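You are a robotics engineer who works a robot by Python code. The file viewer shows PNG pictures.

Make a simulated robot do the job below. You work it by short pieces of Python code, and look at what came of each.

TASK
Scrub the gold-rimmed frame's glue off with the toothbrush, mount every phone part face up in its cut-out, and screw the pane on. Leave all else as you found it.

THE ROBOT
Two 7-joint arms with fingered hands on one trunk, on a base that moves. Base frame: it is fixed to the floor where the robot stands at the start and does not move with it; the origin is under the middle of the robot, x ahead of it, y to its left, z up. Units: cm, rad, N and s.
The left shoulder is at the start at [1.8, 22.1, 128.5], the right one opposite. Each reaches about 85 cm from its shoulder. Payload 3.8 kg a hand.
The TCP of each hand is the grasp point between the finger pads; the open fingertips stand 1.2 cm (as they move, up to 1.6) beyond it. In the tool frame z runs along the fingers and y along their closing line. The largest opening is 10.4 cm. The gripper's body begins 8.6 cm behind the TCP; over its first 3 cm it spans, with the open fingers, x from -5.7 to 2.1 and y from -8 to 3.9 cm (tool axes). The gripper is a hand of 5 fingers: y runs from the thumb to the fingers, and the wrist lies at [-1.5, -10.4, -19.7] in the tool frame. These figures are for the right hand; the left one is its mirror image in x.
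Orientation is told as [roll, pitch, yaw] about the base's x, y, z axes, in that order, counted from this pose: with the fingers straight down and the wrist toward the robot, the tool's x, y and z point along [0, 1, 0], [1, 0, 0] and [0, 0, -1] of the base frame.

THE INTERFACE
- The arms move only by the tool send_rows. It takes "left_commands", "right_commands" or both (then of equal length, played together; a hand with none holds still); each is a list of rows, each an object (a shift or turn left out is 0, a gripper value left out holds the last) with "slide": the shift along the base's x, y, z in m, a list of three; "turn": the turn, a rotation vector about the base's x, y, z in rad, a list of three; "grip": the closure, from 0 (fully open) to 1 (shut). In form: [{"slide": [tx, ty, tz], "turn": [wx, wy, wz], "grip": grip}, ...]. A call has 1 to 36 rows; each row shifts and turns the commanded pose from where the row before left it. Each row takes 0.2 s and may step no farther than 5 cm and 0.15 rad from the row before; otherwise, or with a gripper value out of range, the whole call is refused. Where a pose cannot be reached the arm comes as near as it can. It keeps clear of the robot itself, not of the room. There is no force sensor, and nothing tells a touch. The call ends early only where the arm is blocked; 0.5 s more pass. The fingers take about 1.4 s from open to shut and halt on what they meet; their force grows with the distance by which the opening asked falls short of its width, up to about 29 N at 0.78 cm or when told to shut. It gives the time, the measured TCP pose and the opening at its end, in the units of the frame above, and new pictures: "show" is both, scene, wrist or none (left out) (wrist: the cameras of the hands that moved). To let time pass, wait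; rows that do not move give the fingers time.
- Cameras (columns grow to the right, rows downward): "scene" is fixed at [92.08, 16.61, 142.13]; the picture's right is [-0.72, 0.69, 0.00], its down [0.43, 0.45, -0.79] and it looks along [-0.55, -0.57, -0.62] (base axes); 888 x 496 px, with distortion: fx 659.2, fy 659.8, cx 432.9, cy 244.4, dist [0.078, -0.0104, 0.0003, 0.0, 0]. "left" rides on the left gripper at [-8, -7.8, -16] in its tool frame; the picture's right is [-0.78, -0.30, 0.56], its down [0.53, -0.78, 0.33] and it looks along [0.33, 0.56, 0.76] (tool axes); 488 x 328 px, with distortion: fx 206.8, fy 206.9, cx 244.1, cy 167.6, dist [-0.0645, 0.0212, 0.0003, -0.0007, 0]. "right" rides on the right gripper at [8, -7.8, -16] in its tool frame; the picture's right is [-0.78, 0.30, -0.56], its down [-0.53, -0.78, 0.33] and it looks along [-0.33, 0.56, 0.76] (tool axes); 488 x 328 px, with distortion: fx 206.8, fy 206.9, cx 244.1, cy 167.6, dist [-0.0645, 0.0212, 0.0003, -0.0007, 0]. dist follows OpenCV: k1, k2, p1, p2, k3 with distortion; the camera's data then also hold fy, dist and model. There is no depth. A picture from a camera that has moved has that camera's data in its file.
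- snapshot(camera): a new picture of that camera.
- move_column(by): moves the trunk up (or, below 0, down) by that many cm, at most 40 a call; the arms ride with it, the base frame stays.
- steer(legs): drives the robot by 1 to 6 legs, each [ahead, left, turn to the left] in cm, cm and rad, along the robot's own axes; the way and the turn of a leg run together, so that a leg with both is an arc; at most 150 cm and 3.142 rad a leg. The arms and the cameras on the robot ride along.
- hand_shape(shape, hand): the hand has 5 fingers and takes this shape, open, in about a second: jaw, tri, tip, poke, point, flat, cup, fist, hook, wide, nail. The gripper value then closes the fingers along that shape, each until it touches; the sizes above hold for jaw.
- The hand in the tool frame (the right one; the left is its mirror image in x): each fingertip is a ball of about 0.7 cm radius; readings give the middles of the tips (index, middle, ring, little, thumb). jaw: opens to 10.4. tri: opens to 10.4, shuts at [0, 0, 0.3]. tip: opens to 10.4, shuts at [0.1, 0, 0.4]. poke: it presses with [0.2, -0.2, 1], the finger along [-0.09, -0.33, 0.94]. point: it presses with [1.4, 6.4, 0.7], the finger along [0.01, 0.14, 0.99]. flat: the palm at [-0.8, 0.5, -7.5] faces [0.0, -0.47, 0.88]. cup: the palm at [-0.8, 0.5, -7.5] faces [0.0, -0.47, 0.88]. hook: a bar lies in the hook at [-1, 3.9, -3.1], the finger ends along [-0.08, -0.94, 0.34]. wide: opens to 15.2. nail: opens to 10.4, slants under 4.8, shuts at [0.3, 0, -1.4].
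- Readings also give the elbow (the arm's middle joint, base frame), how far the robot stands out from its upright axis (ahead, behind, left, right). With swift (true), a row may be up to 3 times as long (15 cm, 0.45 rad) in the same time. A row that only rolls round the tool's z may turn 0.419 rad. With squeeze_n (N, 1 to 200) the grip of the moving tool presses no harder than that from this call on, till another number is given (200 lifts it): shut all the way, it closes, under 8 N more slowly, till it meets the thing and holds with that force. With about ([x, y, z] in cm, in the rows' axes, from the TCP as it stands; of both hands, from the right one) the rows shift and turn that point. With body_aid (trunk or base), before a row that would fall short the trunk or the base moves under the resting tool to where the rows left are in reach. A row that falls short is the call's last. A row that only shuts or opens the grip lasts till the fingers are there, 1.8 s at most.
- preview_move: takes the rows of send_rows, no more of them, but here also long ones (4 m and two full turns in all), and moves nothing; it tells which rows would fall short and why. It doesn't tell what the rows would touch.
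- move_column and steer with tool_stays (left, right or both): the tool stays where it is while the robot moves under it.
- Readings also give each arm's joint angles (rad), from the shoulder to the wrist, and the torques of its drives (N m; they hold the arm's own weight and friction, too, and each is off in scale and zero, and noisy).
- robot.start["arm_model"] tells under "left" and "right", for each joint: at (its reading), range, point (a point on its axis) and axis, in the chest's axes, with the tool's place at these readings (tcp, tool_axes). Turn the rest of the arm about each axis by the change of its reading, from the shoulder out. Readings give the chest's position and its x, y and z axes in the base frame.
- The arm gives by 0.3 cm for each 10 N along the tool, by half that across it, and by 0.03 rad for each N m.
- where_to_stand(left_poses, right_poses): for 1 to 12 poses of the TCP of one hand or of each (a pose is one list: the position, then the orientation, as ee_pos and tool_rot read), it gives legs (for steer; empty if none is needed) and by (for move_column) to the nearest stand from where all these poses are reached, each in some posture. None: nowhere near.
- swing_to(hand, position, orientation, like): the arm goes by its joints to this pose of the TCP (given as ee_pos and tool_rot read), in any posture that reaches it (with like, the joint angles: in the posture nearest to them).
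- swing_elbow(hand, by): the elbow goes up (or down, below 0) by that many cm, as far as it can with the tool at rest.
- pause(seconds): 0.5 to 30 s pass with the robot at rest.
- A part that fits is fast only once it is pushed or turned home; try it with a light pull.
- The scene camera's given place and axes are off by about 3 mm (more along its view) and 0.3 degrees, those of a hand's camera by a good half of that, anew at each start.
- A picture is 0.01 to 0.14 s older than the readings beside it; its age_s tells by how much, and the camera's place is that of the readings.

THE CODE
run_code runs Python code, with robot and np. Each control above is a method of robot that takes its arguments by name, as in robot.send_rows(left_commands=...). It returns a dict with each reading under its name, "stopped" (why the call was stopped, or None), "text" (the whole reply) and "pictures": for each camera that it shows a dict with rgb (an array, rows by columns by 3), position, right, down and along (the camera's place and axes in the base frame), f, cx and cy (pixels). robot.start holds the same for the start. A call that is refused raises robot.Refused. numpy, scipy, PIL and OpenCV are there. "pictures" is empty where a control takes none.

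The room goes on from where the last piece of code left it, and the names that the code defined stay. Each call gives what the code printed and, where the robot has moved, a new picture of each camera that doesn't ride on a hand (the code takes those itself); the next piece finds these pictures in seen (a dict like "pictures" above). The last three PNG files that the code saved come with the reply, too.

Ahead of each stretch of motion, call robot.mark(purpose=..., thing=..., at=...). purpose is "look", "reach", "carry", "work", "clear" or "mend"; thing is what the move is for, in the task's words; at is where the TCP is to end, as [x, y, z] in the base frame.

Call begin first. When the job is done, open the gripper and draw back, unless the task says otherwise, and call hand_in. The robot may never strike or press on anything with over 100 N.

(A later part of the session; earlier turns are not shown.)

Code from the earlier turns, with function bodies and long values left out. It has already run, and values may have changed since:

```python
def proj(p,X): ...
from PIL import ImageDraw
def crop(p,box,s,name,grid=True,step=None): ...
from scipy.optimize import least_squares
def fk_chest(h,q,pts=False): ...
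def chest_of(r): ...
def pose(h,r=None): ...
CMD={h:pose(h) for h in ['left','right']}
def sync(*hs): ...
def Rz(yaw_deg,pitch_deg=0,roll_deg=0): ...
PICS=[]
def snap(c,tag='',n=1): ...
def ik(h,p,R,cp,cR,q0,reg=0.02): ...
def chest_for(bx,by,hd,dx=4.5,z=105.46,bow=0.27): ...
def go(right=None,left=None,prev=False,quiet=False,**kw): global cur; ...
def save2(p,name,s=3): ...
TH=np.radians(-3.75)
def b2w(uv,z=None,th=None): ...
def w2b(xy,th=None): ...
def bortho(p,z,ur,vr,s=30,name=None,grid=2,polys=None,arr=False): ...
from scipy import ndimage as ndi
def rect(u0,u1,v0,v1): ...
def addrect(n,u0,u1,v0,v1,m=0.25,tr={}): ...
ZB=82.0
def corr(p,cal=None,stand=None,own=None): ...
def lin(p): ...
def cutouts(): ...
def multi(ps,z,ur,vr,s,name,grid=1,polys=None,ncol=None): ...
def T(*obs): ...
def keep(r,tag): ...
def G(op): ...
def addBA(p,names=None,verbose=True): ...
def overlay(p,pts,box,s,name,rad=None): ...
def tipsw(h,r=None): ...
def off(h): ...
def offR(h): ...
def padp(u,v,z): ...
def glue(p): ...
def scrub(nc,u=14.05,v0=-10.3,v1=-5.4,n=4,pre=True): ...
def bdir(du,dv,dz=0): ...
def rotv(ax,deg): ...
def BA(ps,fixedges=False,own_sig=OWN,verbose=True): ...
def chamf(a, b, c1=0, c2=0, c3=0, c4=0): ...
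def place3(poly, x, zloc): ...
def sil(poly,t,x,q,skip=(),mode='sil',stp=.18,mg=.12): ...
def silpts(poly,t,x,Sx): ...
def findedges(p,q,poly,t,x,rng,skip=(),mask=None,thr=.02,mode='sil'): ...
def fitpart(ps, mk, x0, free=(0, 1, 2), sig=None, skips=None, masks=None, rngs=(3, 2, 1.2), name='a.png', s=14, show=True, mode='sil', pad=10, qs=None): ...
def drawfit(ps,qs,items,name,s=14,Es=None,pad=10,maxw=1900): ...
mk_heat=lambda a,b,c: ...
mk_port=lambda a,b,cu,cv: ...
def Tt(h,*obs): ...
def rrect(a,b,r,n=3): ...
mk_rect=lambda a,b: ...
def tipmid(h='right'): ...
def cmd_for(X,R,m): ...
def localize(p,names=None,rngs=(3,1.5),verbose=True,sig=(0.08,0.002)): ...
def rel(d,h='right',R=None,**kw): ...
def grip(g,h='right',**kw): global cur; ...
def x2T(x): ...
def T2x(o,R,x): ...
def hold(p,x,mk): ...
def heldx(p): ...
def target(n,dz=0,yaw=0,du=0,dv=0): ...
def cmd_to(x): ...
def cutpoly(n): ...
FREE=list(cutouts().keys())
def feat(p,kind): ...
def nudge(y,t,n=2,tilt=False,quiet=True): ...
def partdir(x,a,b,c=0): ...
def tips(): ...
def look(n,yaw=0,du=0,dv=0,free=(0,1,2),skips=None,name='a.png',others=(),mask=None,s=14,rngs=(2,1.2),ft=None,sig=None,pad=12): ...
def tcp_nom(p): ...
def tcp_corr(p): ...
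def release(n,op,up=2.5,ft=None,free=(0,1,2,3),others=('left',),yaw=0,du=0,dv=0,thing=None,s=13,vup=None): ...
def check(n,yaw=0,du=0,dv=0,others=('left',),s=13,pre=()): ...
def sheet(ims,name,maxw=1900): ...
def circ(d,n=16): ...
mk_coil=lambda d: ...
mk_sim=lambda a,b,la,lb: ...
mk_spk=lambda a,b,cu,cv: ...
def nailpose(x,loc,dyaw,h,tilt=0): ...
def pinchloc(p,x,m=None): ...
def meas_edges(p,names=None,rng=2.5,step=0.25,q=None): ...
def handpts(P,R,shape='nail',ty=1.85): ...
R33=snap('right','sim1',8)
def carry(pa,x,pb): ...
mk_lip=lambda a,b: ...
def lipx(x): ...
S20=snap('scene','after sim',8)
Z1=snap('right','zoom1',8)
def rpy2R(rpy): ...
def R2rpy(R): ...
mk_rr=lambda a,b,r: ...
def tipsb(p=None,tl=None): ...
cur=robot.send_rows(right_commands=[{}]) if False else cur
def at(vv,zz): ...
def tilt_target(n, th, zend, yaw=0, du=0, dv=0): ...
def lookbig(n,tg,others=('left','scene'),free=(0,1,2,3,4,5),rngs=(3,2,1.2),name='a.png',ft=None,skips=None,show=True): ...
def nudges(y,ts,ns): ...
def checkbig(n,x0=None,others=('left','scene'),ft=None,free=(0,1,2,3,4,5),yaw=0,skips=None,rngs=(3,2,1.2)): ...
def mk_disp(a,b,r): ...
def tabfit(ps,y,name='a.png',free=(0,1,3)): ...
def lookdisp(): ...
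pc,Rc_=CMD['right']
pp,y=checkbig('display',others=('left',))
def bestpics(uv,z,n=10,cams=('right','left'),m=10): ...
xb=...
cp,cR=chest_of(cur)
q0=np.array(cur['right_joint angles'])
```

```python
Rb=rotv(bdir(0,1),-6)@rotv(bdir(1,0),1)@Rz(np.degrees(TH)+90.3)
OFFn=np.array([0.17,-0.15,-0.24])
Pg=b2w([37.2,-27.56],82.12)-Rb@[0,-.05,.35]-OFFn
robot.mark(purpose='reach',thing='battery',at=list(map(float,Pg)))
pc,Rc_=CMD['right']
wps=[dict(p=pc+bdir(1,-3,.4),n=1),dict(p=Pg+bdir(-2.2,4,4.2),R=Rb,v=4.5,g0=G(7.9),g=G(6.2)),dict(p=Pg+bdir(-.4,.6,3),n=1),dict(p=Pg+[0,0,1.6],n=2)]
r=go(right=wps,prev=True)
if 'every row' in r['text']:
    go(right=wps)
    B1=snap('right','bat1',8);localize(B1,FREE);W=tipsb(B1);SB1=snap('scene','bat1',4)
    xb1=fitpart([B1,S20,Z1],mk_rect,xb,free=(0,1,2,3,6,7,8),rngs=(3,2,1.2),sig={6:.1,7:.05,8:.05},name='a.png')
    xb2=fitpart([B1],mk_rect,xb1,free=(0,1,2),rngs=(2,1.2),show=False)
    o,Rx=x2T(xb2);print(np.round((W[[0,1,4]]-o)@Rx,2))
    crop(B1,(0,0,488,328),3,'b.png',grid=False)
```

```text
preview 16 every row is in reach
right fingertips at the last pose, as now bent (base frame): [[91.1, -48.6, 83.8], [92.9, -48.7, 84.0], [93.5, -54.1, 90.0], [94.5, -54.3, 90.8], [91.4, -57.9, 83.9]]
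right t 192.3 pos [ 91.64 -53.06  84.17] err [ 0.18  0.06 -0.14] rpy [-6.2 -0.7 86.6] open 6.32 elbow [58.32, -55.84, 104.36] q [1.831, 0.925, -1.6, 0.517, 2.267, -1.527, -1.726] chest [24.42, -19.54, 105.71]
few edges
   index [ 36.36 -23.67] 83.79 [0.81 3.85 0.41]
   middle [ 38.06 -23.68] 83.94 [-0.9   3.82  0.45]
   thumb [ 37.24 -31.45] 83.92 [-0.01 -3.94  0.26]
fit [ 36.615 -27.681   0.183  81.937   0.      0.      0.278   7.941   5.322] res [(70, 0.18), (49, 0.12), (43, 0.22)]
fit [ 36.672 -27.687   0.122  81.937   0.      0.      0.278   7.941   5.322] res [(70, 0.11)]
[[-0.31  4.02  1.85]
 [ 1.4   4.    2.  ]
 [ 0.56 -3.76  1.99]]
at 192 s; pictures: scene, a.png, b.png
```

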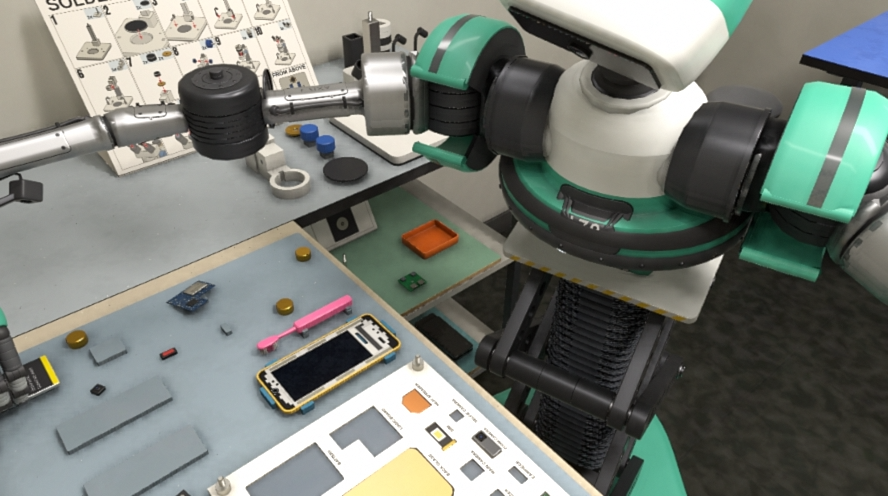

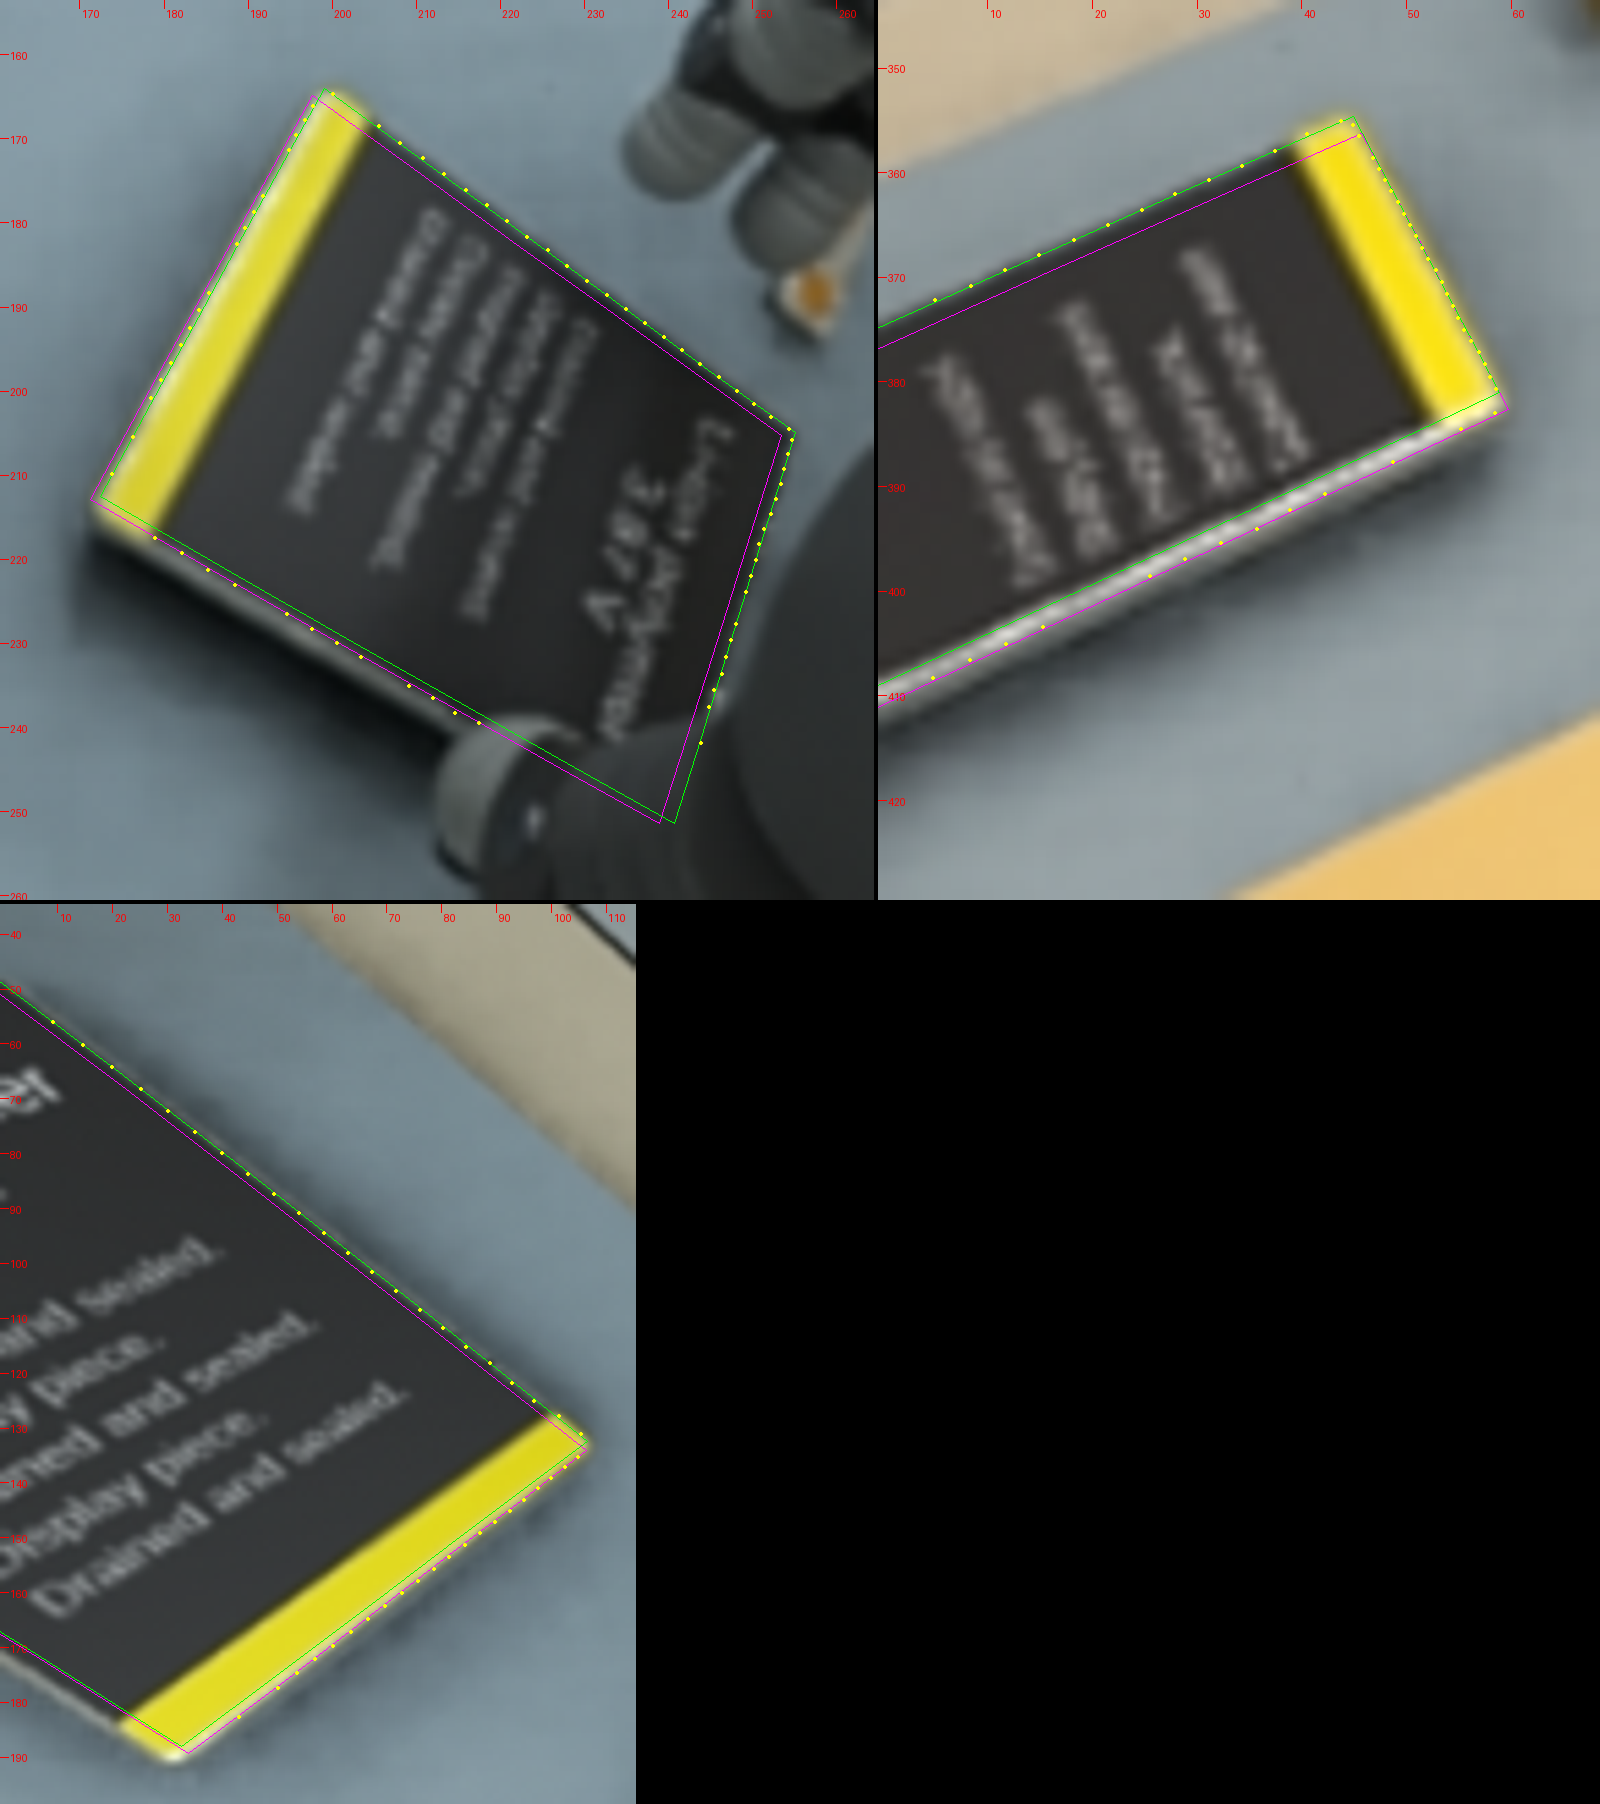

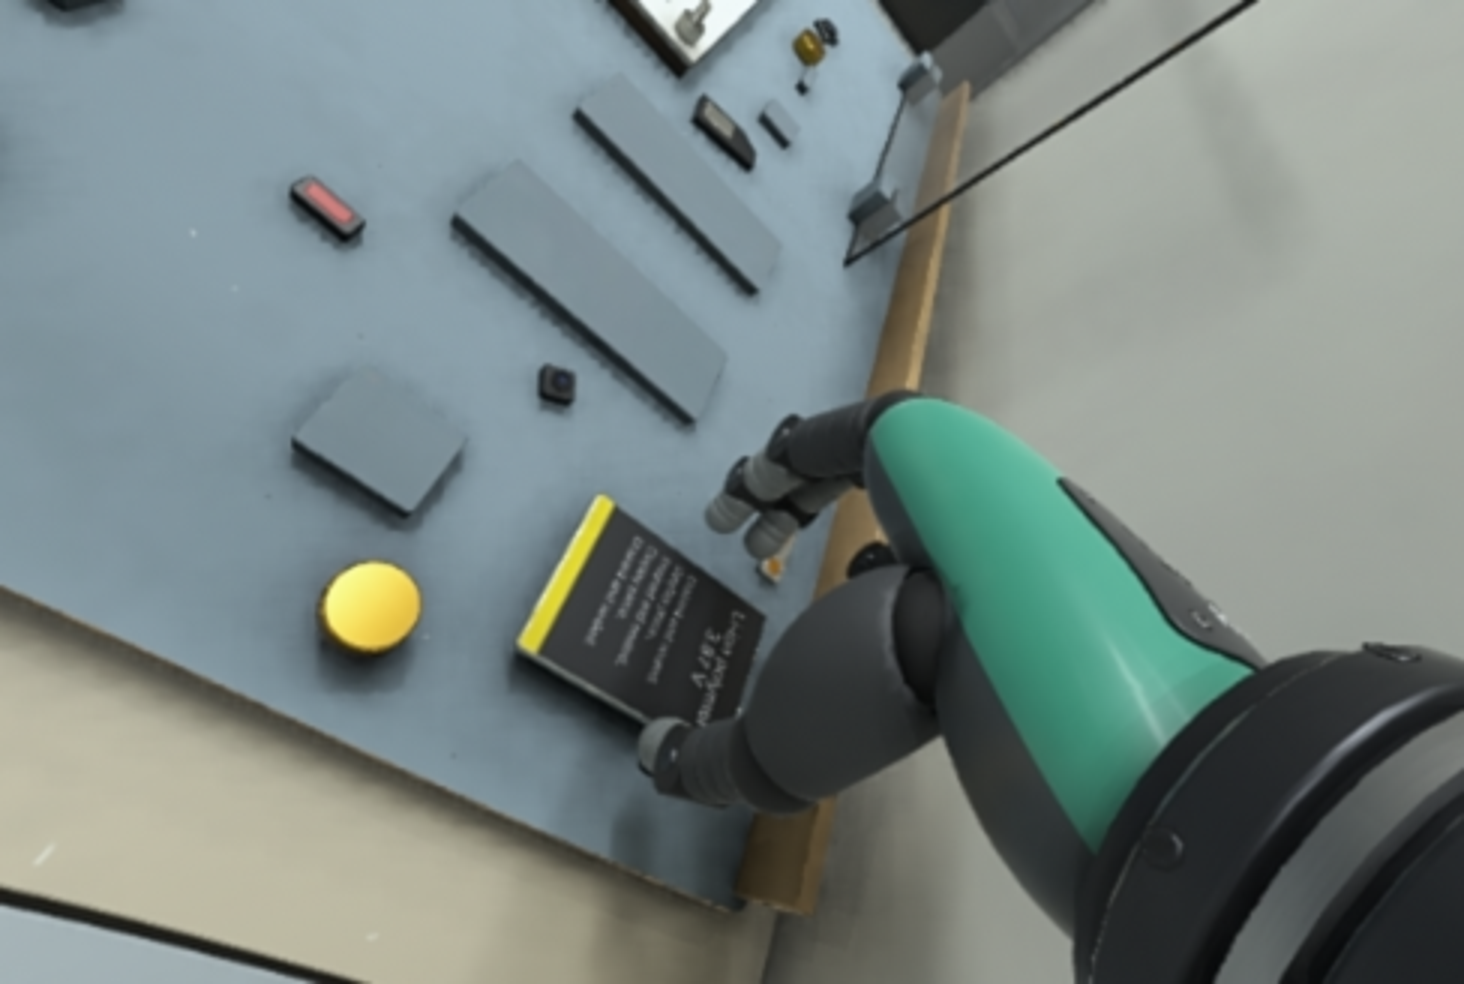

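```python
pc,Rc_=CMD['right']
go(right=[dict(p=pc+bdir(0,-.1,-.9),n=1),dict(p=pc+bdir(0,-.1,-1.78),n=3)])
grip(1,squeeze_n=8)
B2=snap('right','bat2',8);W=tipsb(B2)
xl=np.array([36.63,-27.65,.2,82.25,0,0,0,7.9,5.4])
xl1=fitpart([B1,S20,Z1],mk_rect,xl,free=(0,1,2,3,7,8),rngs=(1.5,1.2),name='a.png')
xl2=fitpart([B2],mk_rect,xl1,free=(0,1,2),rngs=(3,2,1.2),name='b.png')
o,Rx=x2T(xl2);print(np.round((W[[0,1,4]]-o)@Rx,2))
```

```text
right t 193.4 pos [ 91.62 -53.31  82.38] err [ 0.17 -0.09 -0.15] rpy [-6.2 -0.9 86.6] open 6.32 elbow [58.47, -55.2, 103.65] q [1.789, 0.908, -1.585, 0.478, 2.272, -1.517, -1.759] chest [24.44, -19.55, 105.71]
grip 194.6 open 5.21 [0.9, 3.08, 0.45] [-0.91, 3.13, 0.37] [-0.05, -3.45, 0.33] pos [91.62, -53.32, 82.39] None
   index [ 36.41 -24.59] 81.92 [0.9  3.08 0.45]
   middle [ 38.2  -24.52] 82.2 [-0.91  3.13  0.37]
   thumb [ 37.42 -31.11] 82.05 [-0.05 -3.45  0.33]
fit [ 36.609 -27.674   0.161  82.217   0.      0.      0.      7.946   5.324] res [(68, 0.12), (46, 0.13), (27, 0.12)]
fit [ 36.633 -27.758  -0.063  82.217   0.      0.      0.      7.946   5.324] res [(56, 0.12)]
[[-0.22  3.17 -0.29]
 [ 1.57  3.24 -0.01]
 [ 0.79 -3.35 -0.17]]
at 195 s; pictures: scene, a.png, b.png
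```

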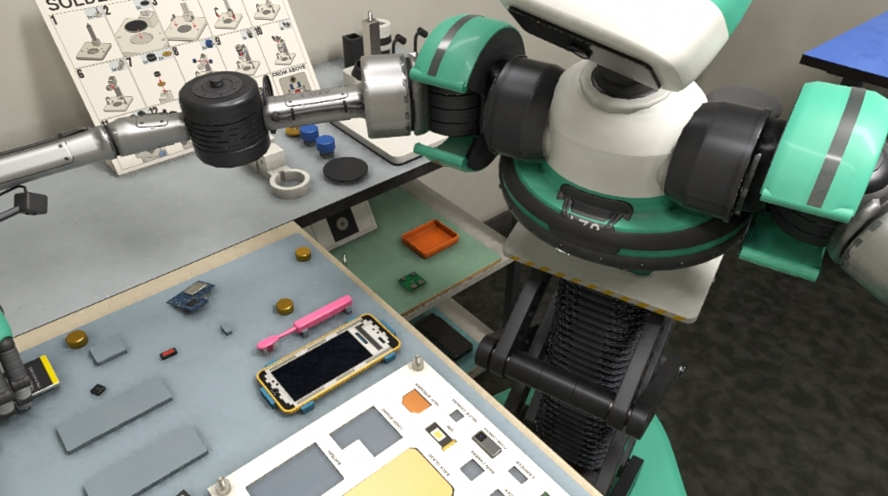

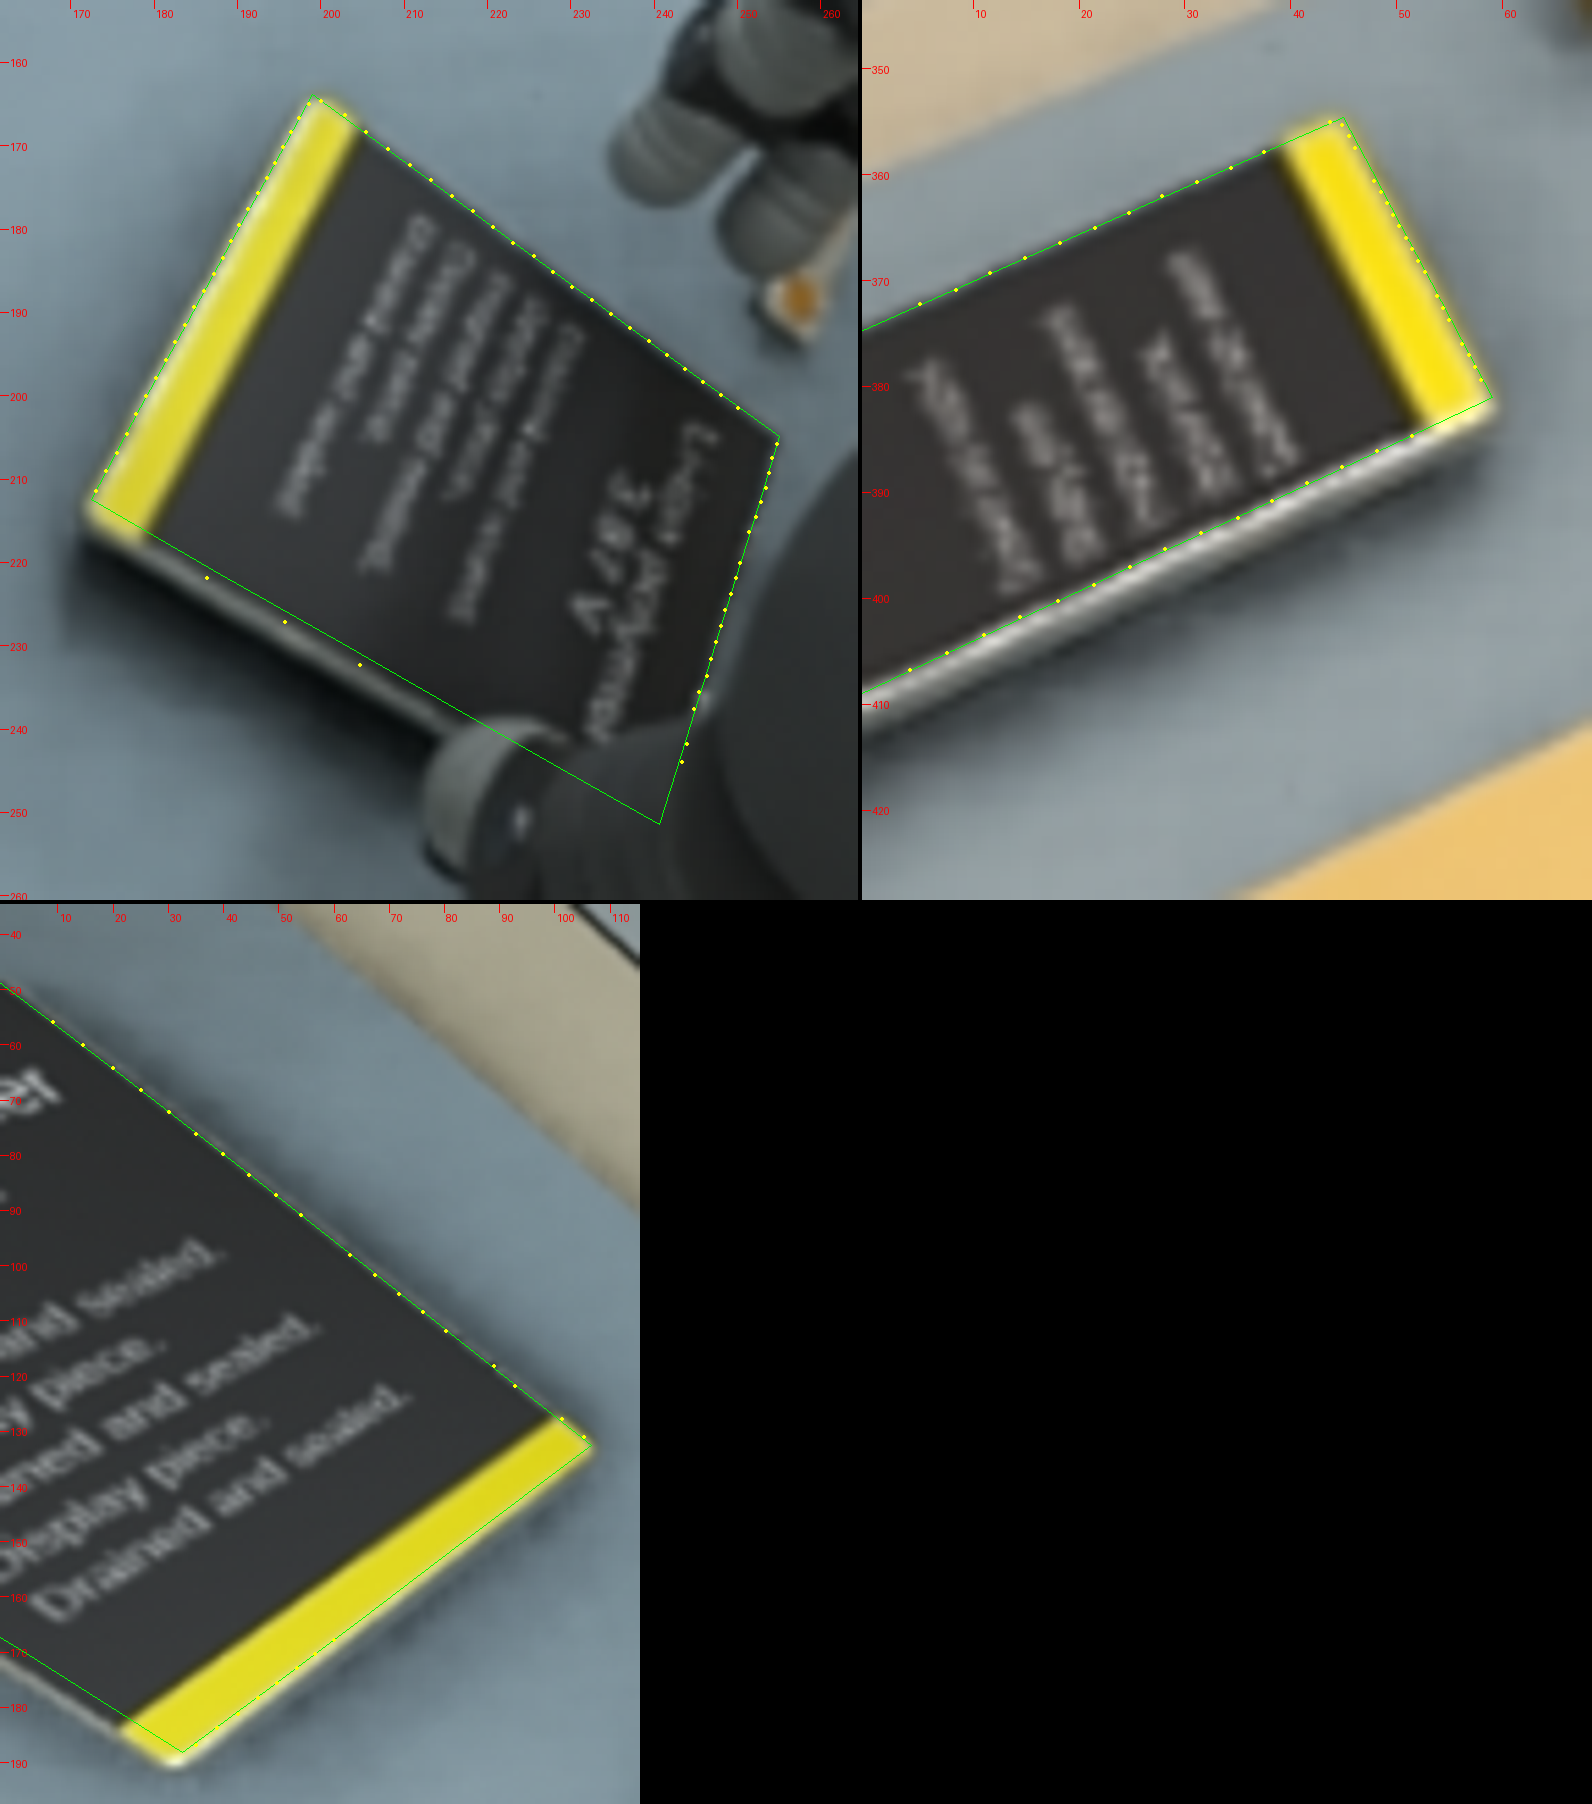

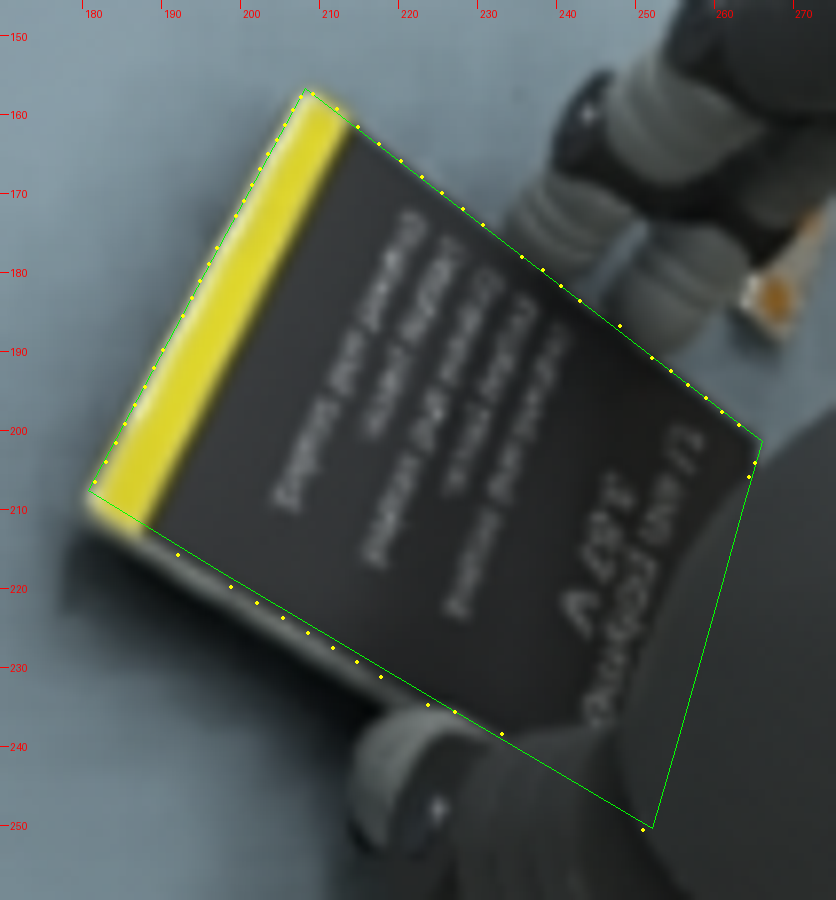

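```python
TB=.38
xl=xl2.copy();xl[3]=81.87+TB;xl[8]=5.45;xl[1]-=.06
xl2=fitpart([B2],mk_rect,xl,free=(0,1,2,8),rngs=(1.5,1.2),show=False)
o,Rx=x2T(xl2);print(np.round((W[[0,1,4]]-o)@Rx,2))
hold(B2,xl2,mk_rect)
def shiftx(x,d):
    o,R=x2T(x);return T2x(o+R@np.array(d,float),R,x)
def bat_t(th,zend,**k): return shiftx(tilt_target('battery',th,zend,**k),[0,0,TB])
tg=bat_t(-9,0.6);Pt,Rt=cmd_to(tg)
Pm,Rm=cmd_to(bat_t(-3,3.2))
robot.mark(purpose='carry',thing='battery',at=list(map(float,Pt-[0,0,.8])))
pc,Rc_=CMD['right']
wps=[dict(p=pc+[0,0,.3],n=1),dict(p=pc+bdir(-.1,0,1.3),n=1),dict(p=pc+bdir(-1.2,1,3),n=1),dict(p=Pm+bdir(2,-6,.2),R=Rm,v=3.5),dict(p=Pm+bdir(.2,-1,-.3),n=2),dict(p=Pt,R=Rt,n=4)]
go(right=wps)
def lookbat(tg,others=('left','scene'),free=(0,1,2,3,5),rngs=(2,1.2),show=True):
    p=snap('right','look battery',8);nm=[k for k in FREE if k!='battery'];localize(p,nm);ps=[p]
    for c in others:
        q=snap(c,'look battery',8)
        if c=='left': localize(q,nm)
        ps.append(q)
    x=heldx(p);print('carried',np.round(x[:6],3))
    y=fitpart(ps,mk_rect,x,free=free,rngs=rngs,show=show,sig={0:.1,1:.1,2:1,3:.1,5:2},name='a.png')
    for nme,z in(('carried',x),('fit',y)):
        C=place3(mk_rect(7.98,5.58),shiftx(z,[0,0,-TB]),0)[0];Ct=place3(mk_rect(7.98,5.58),shiftx(tg,[0,0,-TB]),0)[0]
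        print(nme,'corner error (u,v)',np.round(w2b(C)-w2b(Ct),2).tolist(),'height',np.round(C[:,2]-ZB,2))
    tipsb(p);return ps,y
ps,y=lookbat(tg)
```

```text
fit [ 36.622 -27.818  -0.099  82.25    0.      0.      0.      7.946   5.399] res [(61, 0.09)]
[[-0.22  3.23 -0.33]
 [ 1.57  3.3  -0.05]
 [ 0.8  -3.29 -0.2 ]]
in tool [ 0.689 -0.145  0.098]
right t 198.5 pos [ 76.16 -20.44  84.19] err [ 0.19 -0.06 -0.25] rpy [-15.5  -0.4  86.8] open 4.98 elbow [55.52, -59.36, 106.81] q [2.061, 1.073, -1.829, 1.984, 1.667, -0.768, -0.469] chest [24.62, -19.46, 105.18]
loc right 252 res 0.06 [-0.167 -0.063  0.044] [0.283 0.074 0.039]
loc left 431 res 0.09 [-0.006  0.057 -0.086] [ 0.085  0.016 -0.024]
carried [18.787  3.939 -0.024 84.145 -0.04  -8.989]
fit [18.774  3.998 -0.333 84.031 -0.04  -7.187  0.     7.946  5.399] res [(45, 0.12), (48, 0.45), (27, 0.3)]
carried corner error (u,v) [[-0.01, 0.02], [-0.01, 0.02], [-0.01, 0.02], [-0.01, 0.02]] height [0.74 1.98 1.98 0.73]
fit corner error (u,v) [[-0.07, 0.1], [-0.03, 0.06], [0.0, 0.06], [-0.03, 0.1]] height [0.74 1.74 1.74 0.74]
   index [18.71  7.28] 83.91 [0.79 3.19 0.36]
   middle [20.25  7.26] 84.37 [-0.82  3.16  0.32]
   thumb [19.61  0.65] 84.08 [-0.05 -3.45  0.33]
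at 199 s; pictures: scene, a.png
```

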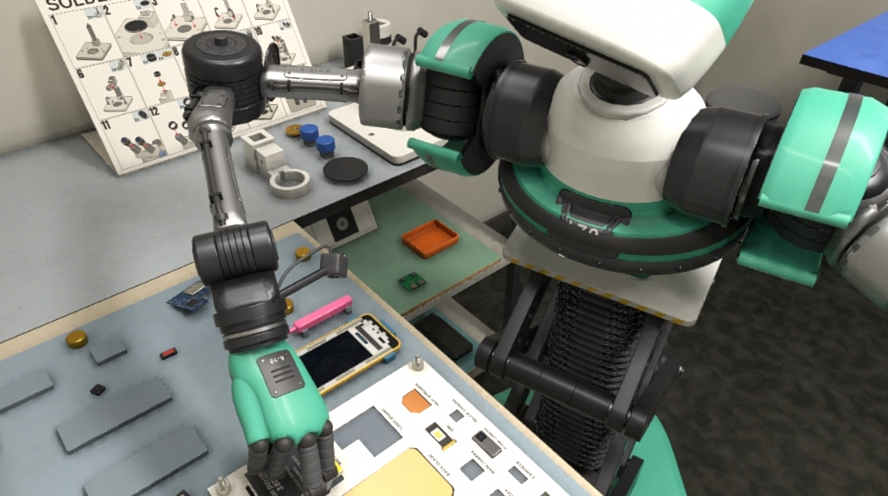

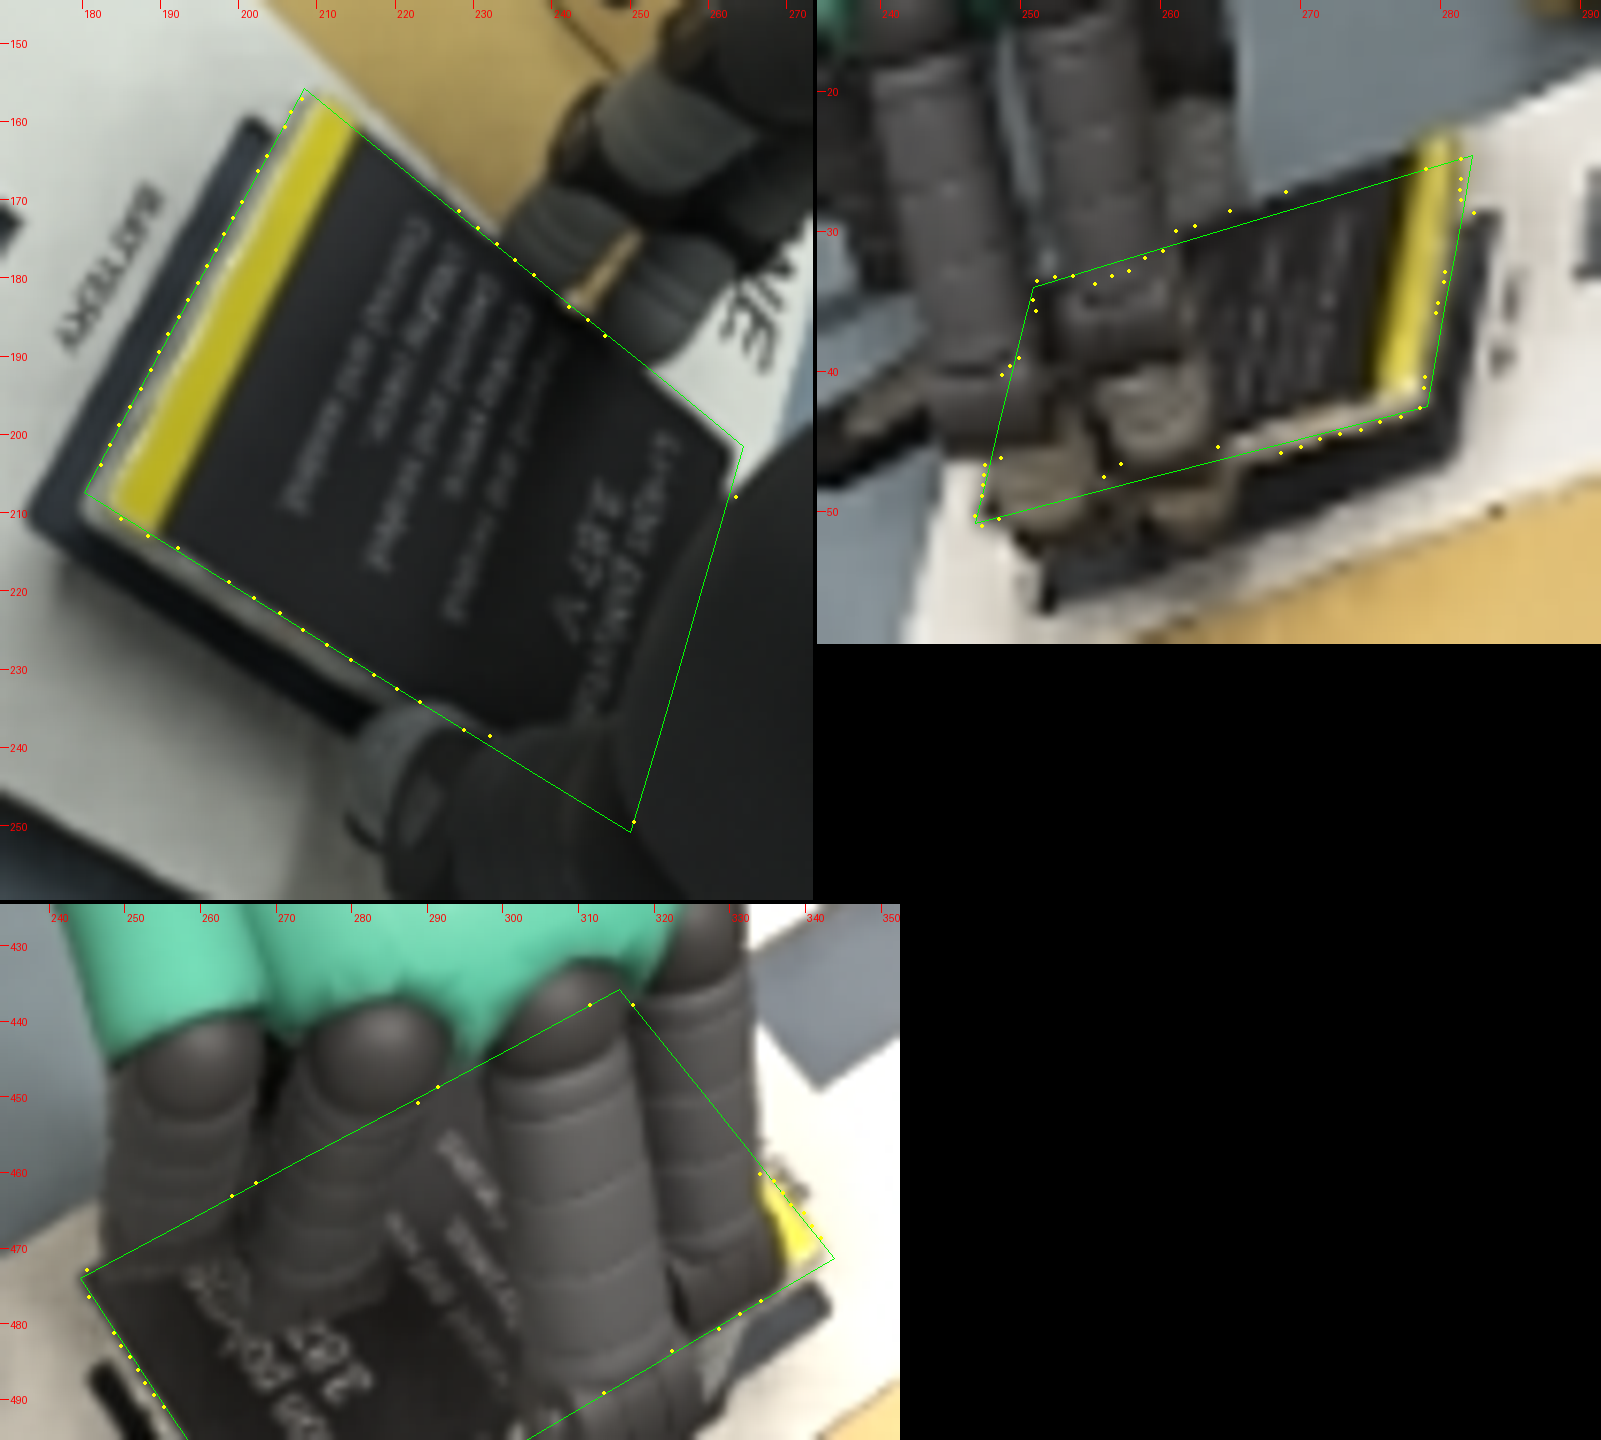

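```python
def chan(p,kind):
    key='ch_'+kind
    if key not in p:
        a=p['rgb'].astype(np.float32)/255
        g={'l':a.mean(2),'rb':a[...,0]-a[...,2],'b':a[...,2],'br':a[...,2]-a[...,0]}[kind];p[key]=ndi.spline_filter(g,3)
    return p[key]
def segpts(x,A,B,n):
    o,R=x2T(x);return np.linspace(np.array(A,float),np.array(B,float),n)@R.T+o
def fitsegs(views,segfun,xs0,sh0,free,shfree=(),rngs=(3,2,1.2),sig=(.3,.3,3,.3,3,4),shsig=.1,name='a.png',show=True,thr=.008):
    # views: (picture, pose index, key); segfun(key,shape)-> list of (A,B,outward,sign,channel); sign +1: brighter inside
    xs=[np.array(x[:6],float) for x in xs0];sh=np.array(sh0,float);qs=[corr(v[0]) for v in views];shfree=list(shfree)
    def unpack(z):
        xx=[x.copy() for x in xs];k=0
        for x,f in zip(xx,free): x[list(f)]=z[k:k+len(f)];k+=len(f)
        s=sh.copy();s[shfree]=z[k:];return xx,s
    pack=lambda xx,s: np.r_[np.concatenate([np.array(x)[list(f)] for x,f in zip(xx,free)]),np.array(s)[shfree]]
    z0=pack(xs0,sh0);sg=np.r_[np.concatenate([np.array(sig)[list(f)] for f in free]),[shsig]*len(shfree)]
    for rg in rngs:
        M=[];ts=np.arange(-rg-1.25,rg+1.26,.25)
        for vi,((p,xi,key),q) in enumerate(zip(views,qs)):
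            H,W=p['rgb'].shape[:2];o,R=x2T(xs[xi])
            for si,(A,B,N,sgn,ch) in enumerate(segfun(key,sh)):
                e=proj(q,segpts(xs[xi],A,B,2));n=int(np.clip(np.linalg.norm(e[1]-e[0])/2,2,25));P=segpts(xs[xi],A,B,n)
                uv=proj(q,P);uo=proj(q,P+.05*R@np.array(N,float))-uv;ut=proj(q,P+.02*(P[-1]-P[0]))-uv;g=chan(p,ch)
                for j in range(n):
                    if not(4<uv[j,0]<W-4 and 4<uv[j,1]<H-4): continue
                    tt=ut[j]/np.linalg.norm(ut[j]);nn=np.array([-tt[1],tt[0]]);nn*=np.sign(nn@uo[j])
                    pr=np.mean([ndi.map_coordinates(g,((uv[j]+tt*w)[None]+ts[:,None]*nn)[:,::-1].T,order=3,prefilter=False) for w in(-.7,0,.7)],0)
                    d=-np.diff(pr)*sgn;tm=ts[:-1]+.125;m=4+np.argmax((d*np.exp(-.5*(tm/(1.2*rg))**2))[4:-4])
                    if d[m]<thr or d[m]<d[m-1] or d[m]<d[m+1]: continue
                    w=np.clip(d[m-4:m+5],0,None)**2;s=(tm[m-4:m+5]*w).sum()/w.sum()
                    M.append((vi,si,j/(n-1),*(uv[j]+s*nn),*nn))
        M=np.array(M)
        def f(z,raw=False):
            xx,s=unpack(z);r=np.zeros(len(M))
            for vi,((p,xi,key),q) in enumerate(zip(views,qs)):
                m=M[:,0]==vi
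                if not m.any(): continue
                S=segfun(key,s);A=np.array([a[0] for a in S],float)[M[m,1].astype(int)];B=np.array([a[1] for a in S],float)[M[m,1].astype(int)]
                o,R=x2T(xx[xi]);uv=proj(q,(A+(B-A)*M[m,2:3])@R.T+o).reshape(-1,2);r[m]=((uv-M[m,3:5])*M[m,5:7]).sum(1)
            return r if raw else np.r_[np.arcsinh(r/.3)*.5,(z-z0)/sg]
        so=least_squares(f,pack(xs,sh));xs,sh=unpack(so.x)
    r=f(so.x,True)
    for x in xs: print('pose',np.round(x,3))
    if shfree: print('shape',np.round(sh,3))
    ims=[]
    for vi,((p,xi,key),q) in enumerate(zip(views,qs)):
        S=segfun(key,sh);m=M[:,0]==vi
        print(' ',key,[(int((m&(M[:,1]==si)).sum()),round(float(np.median(r[m&(M[:,1]==si)])),2) if (m&(M[:,1]==si)).any() else None) for si in range(len(S))])
        if show:
            L=[proj(q,segpts(xs[xi],a[0],a[1],5)) for a in S];al=np.concatenate(L);H,W=p['rgb'].shape[:2];pad=8
            box=(int(max(0,al[:,0].min()-pad)),int(max(0,al[:,1].min()-pad)),int(min(W,al[:,0].max()+pad)),int(min(H,al[:,1].max()+pad)))
            if box[2]-box[0]<3 or box[3]-box[1]<3: continue
            ss=min(14,620/max(box[2]-box[0],box[3]-box[1]));im=crop(p,box,ss,'/tmp/_t.bmp',step=10);d=ImageDraw.Draw(im)
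            for l in L: d.line([tuple(w) for w in (l-box[:2]+.5)*ss],fill=(0,255,0))
            for a,b in (M[m,3:5]-box[:2]+.5)*ss: d.ellipse([a-1,b-1,a+1,b+1],fill=(255,0,0))
            ims.append(im)
    if show: sheet(ims,name)
    return xs,sh
def batsegs(key,s):
    wl,ll,xb_,T_,zb=s;a,b=3.99,2.79;w=wl/2;l=ll/2
    if key=='R': return [((-a,-2.5,zb),(-a,2.5,zb),(-1,0,0),1,'l'),((-3.7,-b,zb),(-.8,-b,zb),(0,-1,0),1,'l'),((-3,-w,T_),(-.5,-w,T_),(0,-1,0),-1,'l'),((-3,w,T_),(-1.3,w,T_),(0,1,0),-1,'l'),((2.7,w,T_),(3.7,w,T_),(0,1,0),-1,'l'),((l,2.2,T_),(l,2.55,T_),(1,0,0),-1,'l'),((xb_,-2.4,T_),(xb_,2.4,T_),(-1,0,0),-1,'rb'),((-l,-2.4,T_),(-l,2.4,T_),(-1,0,0),1,'rb')]
    if key=='R1': return [((-3.7,-b,zb),(1,-b,zb),(0,-1,0),1,'l'),((-3,-w,T_),(1,-w,T_),(0,-1,0),-1,'l'),((-3,w,T_),(3.7,w,T_),(0,1,0),-1,'l'),((l,-1,T_),(l,2.5,T_),(1,0,0),-1,'l'),((xb_,-2.4,T_),(xb_,2.4,T_),(-1,0,0),-1,'rb'),((-l,-2.4,T_),(-l,2.4,T_),(-1,0,0),1,'rb')]
    if key=='L': return [((-3.7,b,zb),(-1.2,b,zb),(0,1,0),1,'l'),((-3,w,T_),(-1.2,w,T_),(0,1,0),-1,'l'),((-3,-w,T_),(-.6,-w,T_),(0,-1,0),-1,'l'),((xb_,-2.4,T_),(xb_,2.4,T_),(-1,0,0),-1,'rb'),((-l,-2.4,T_),(-l,2.4,T_),(-1,0,0),1,'rb')]
    if key=='S': return [((l,-2.4,T_),(l,1,T_),(1,0,0),-1,'l'),((-l,1.2,T_),(-l,2.4,T_),(-1,0,0),1,'rb')]
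xa=[36.62,-27.75,.1,81.87,0,0]
(xa1,),shb=fitsegs([(B1,0,'R1')],batsegs,[xa],[5.42,7.82,-3.3,.38,.05],[(0,1,2)],shfree=(0,1,2),rngs=(2,1.2),show=False)
x0=shiftx(heldx(ps[0]),[0,0,-TB])[:6];x0[5]=-5
(xa1,xc),shb=fitsegs([(B1,0,'R1'),(ps[0],1,'R'),(ps[1],1,'L'),(ps[2],1,'S')],batsegs,[xa1,x0],shb,[(0,1,2),(0,1,2,3,4,5)],shfree=(0,1,2,3,4),rngs=(2.5,1.5,1.2))
```

```text
pose [ 36.637 -27.752  -0.063  81.87    0.      0.   ]
shape [ 5.416  7.83  -3.35   0.38   0.05 ]
  R1 [(21, -0.19), (18, 0.09), (22, -0.11), (13, 0.01), (20, 0.01), (20, 0.02)]
pose [ 36.612 -27.763  -0.095  81.87    0.      0.   ]
pose [18.845  3.907  0.018 83.751 -0.368 -4.012]
shape [ 5.395  7.811 -3.343  0.43  -0.021]
  R1 [(15, 0.12), (19, -0.1), (22, 0.0), (15, 0.03), (22, 0.02), (20, 0.05)]
  R [(23, -0.07), (12, -0.09), (9, 0.17), (8, 0.08), (3, -0.13), (2, 0.02), (20, 0.01), (22, 0.05)]
  L [(5, 0.23), (3, 0.24), (5, -0.13), (3, 0.44), (7, -0.27)]
  S [(8, -0.12), (2, 0.13)]
at 199 s; pictures: a.png
```

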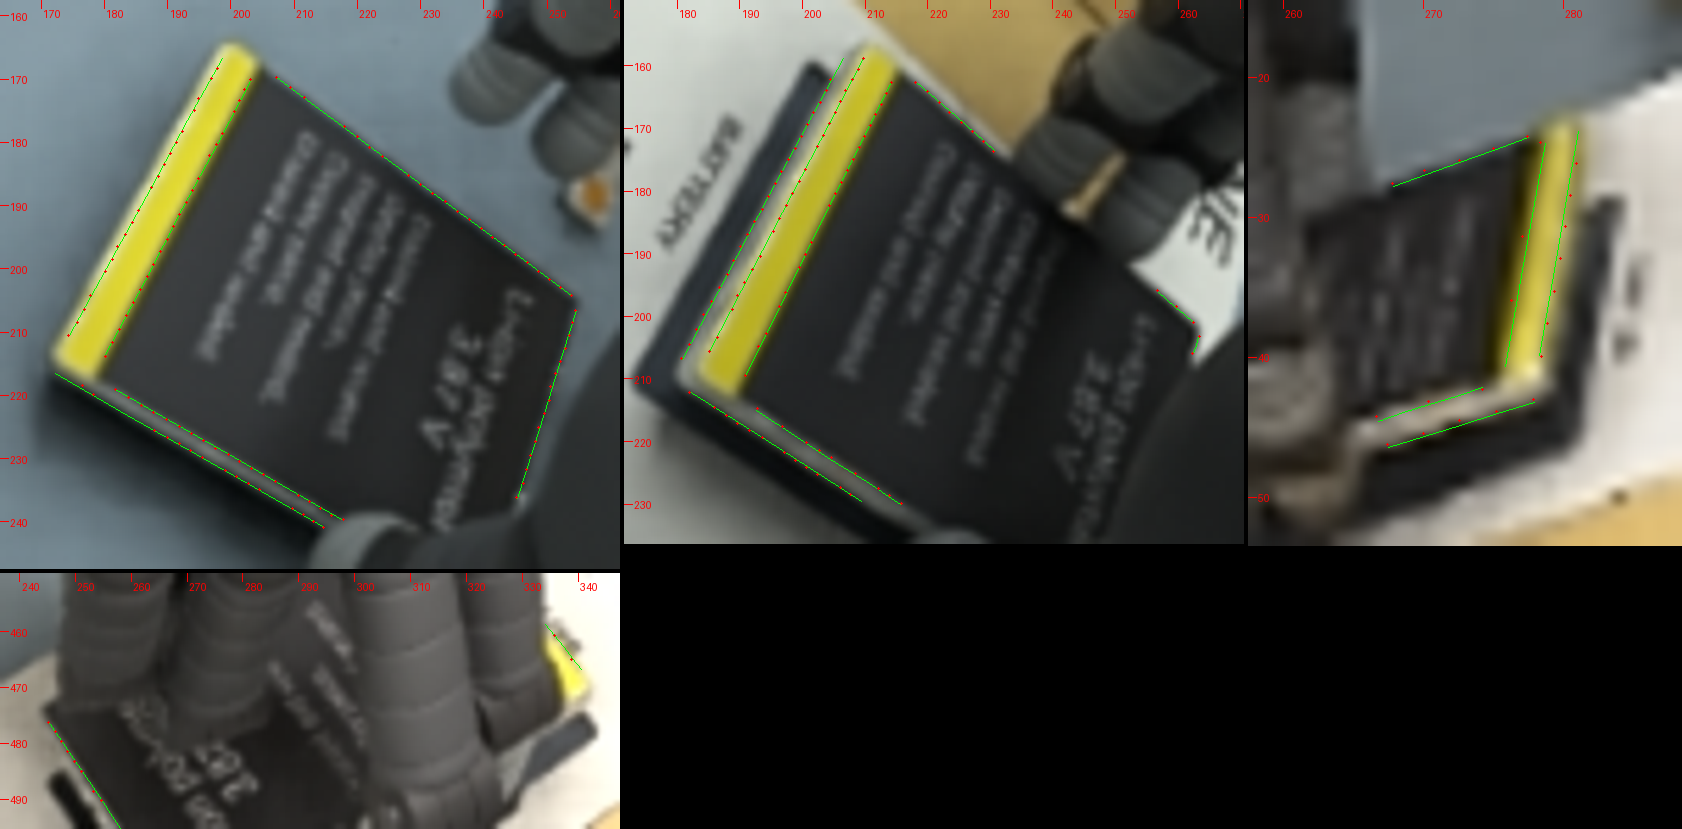

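```python
xc=np.r_[xc[:6],.43,7.98,5.58]
hold(ps[0],xc,mk_rect)
t1=tilt_target('battery',-10.5,0.25,du=.01);tg=tilt_target('battery',-11,-0.17,du=.01)
nudges(xc,[t1,tg],[3,2])
def lookbat(tg):
    p=snap('right','look battery',8);nm=[k for k in FREE if k!='battery'];localize(p,nm);q=snap('left','look battery',8);localize(q,nm);s=snap('scene','look battery',6);ps=[p,q,s]
    x=heldx(p);print('carried',np.round(x[:6],3))
    (y,),_=fitsegs([(p,0,'R'),(q,0,'L'),(s,0,'S')],batsegs,[x],shb,[(0,1,2,3,5)],rngs=(2,1.2),sig=(.1,.1,1,.08,1,3))
    y=np.r_[y,x[6:]]
    for nme,z in(('carried',x),('fit',y)):
        C=place3(mk_rect(7.98,5.58),z,0)[0];Ct=place3(mk_rect(7.98,5.58),tg,0)[0]
        print(nme,'corner error (u,v)',np.round(w2b(C)-w2b(Ct),2).tolist(),'height',np.round(C[:,2]-ZB,2))
    tipsb(p);return ps,y
ps,y=lookbat(tg)
```

```text
in tool [ 0.737 -0.183  0.493]
loc right 211 res 0.06 [-0.008  0.123  0.045] [-0.065 -0.172  0.1  ]
loc left 436 res 0.09 [-0.015  0.046 -0.084] [ 0.075 -0.002 -0.023]
carried [ 18.871   4.013  -0.036  83.056  -0.092 -11.047]
pose [18.868  4.009  0.018 83.075 -0.092 -9.419]
  R [(1, 1.3), (16, -0.09), (11, 0.16), (7, 0.0), (3, -0.02), (2, 0.04), (23, -0.01), (13, -0.0)]
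  L [(3, 0.62), (3, 0.08), (5, -0.02), (5, 0.15), (6, -0.32)]
  S [(8, -0.08), (0, None)]
carried corner error (u,v) [[0.03, 0.1], [0.03, 0.09], [0.03, 0.09], [0.03, 0.1]] height [-0.12  1.41  1.4  -0.13]
fit corner error (u,v) [[0.01, 0.09], [0.05, 0.09], [0.05, 0.09], [0.01, 0.09]] height [0.01 1.32 1.31 0.  ]
   index [18.72  7.38] 83.21 [0.79 3.19 0.36]
   middle [20.19  7.37] 83.86 [-0.82  3.16  0.32]
   thumb [19.59  0.75] 83.46 [-0.05 -3.45  0.33]
at 200 s; pictures: scene, a.png
```

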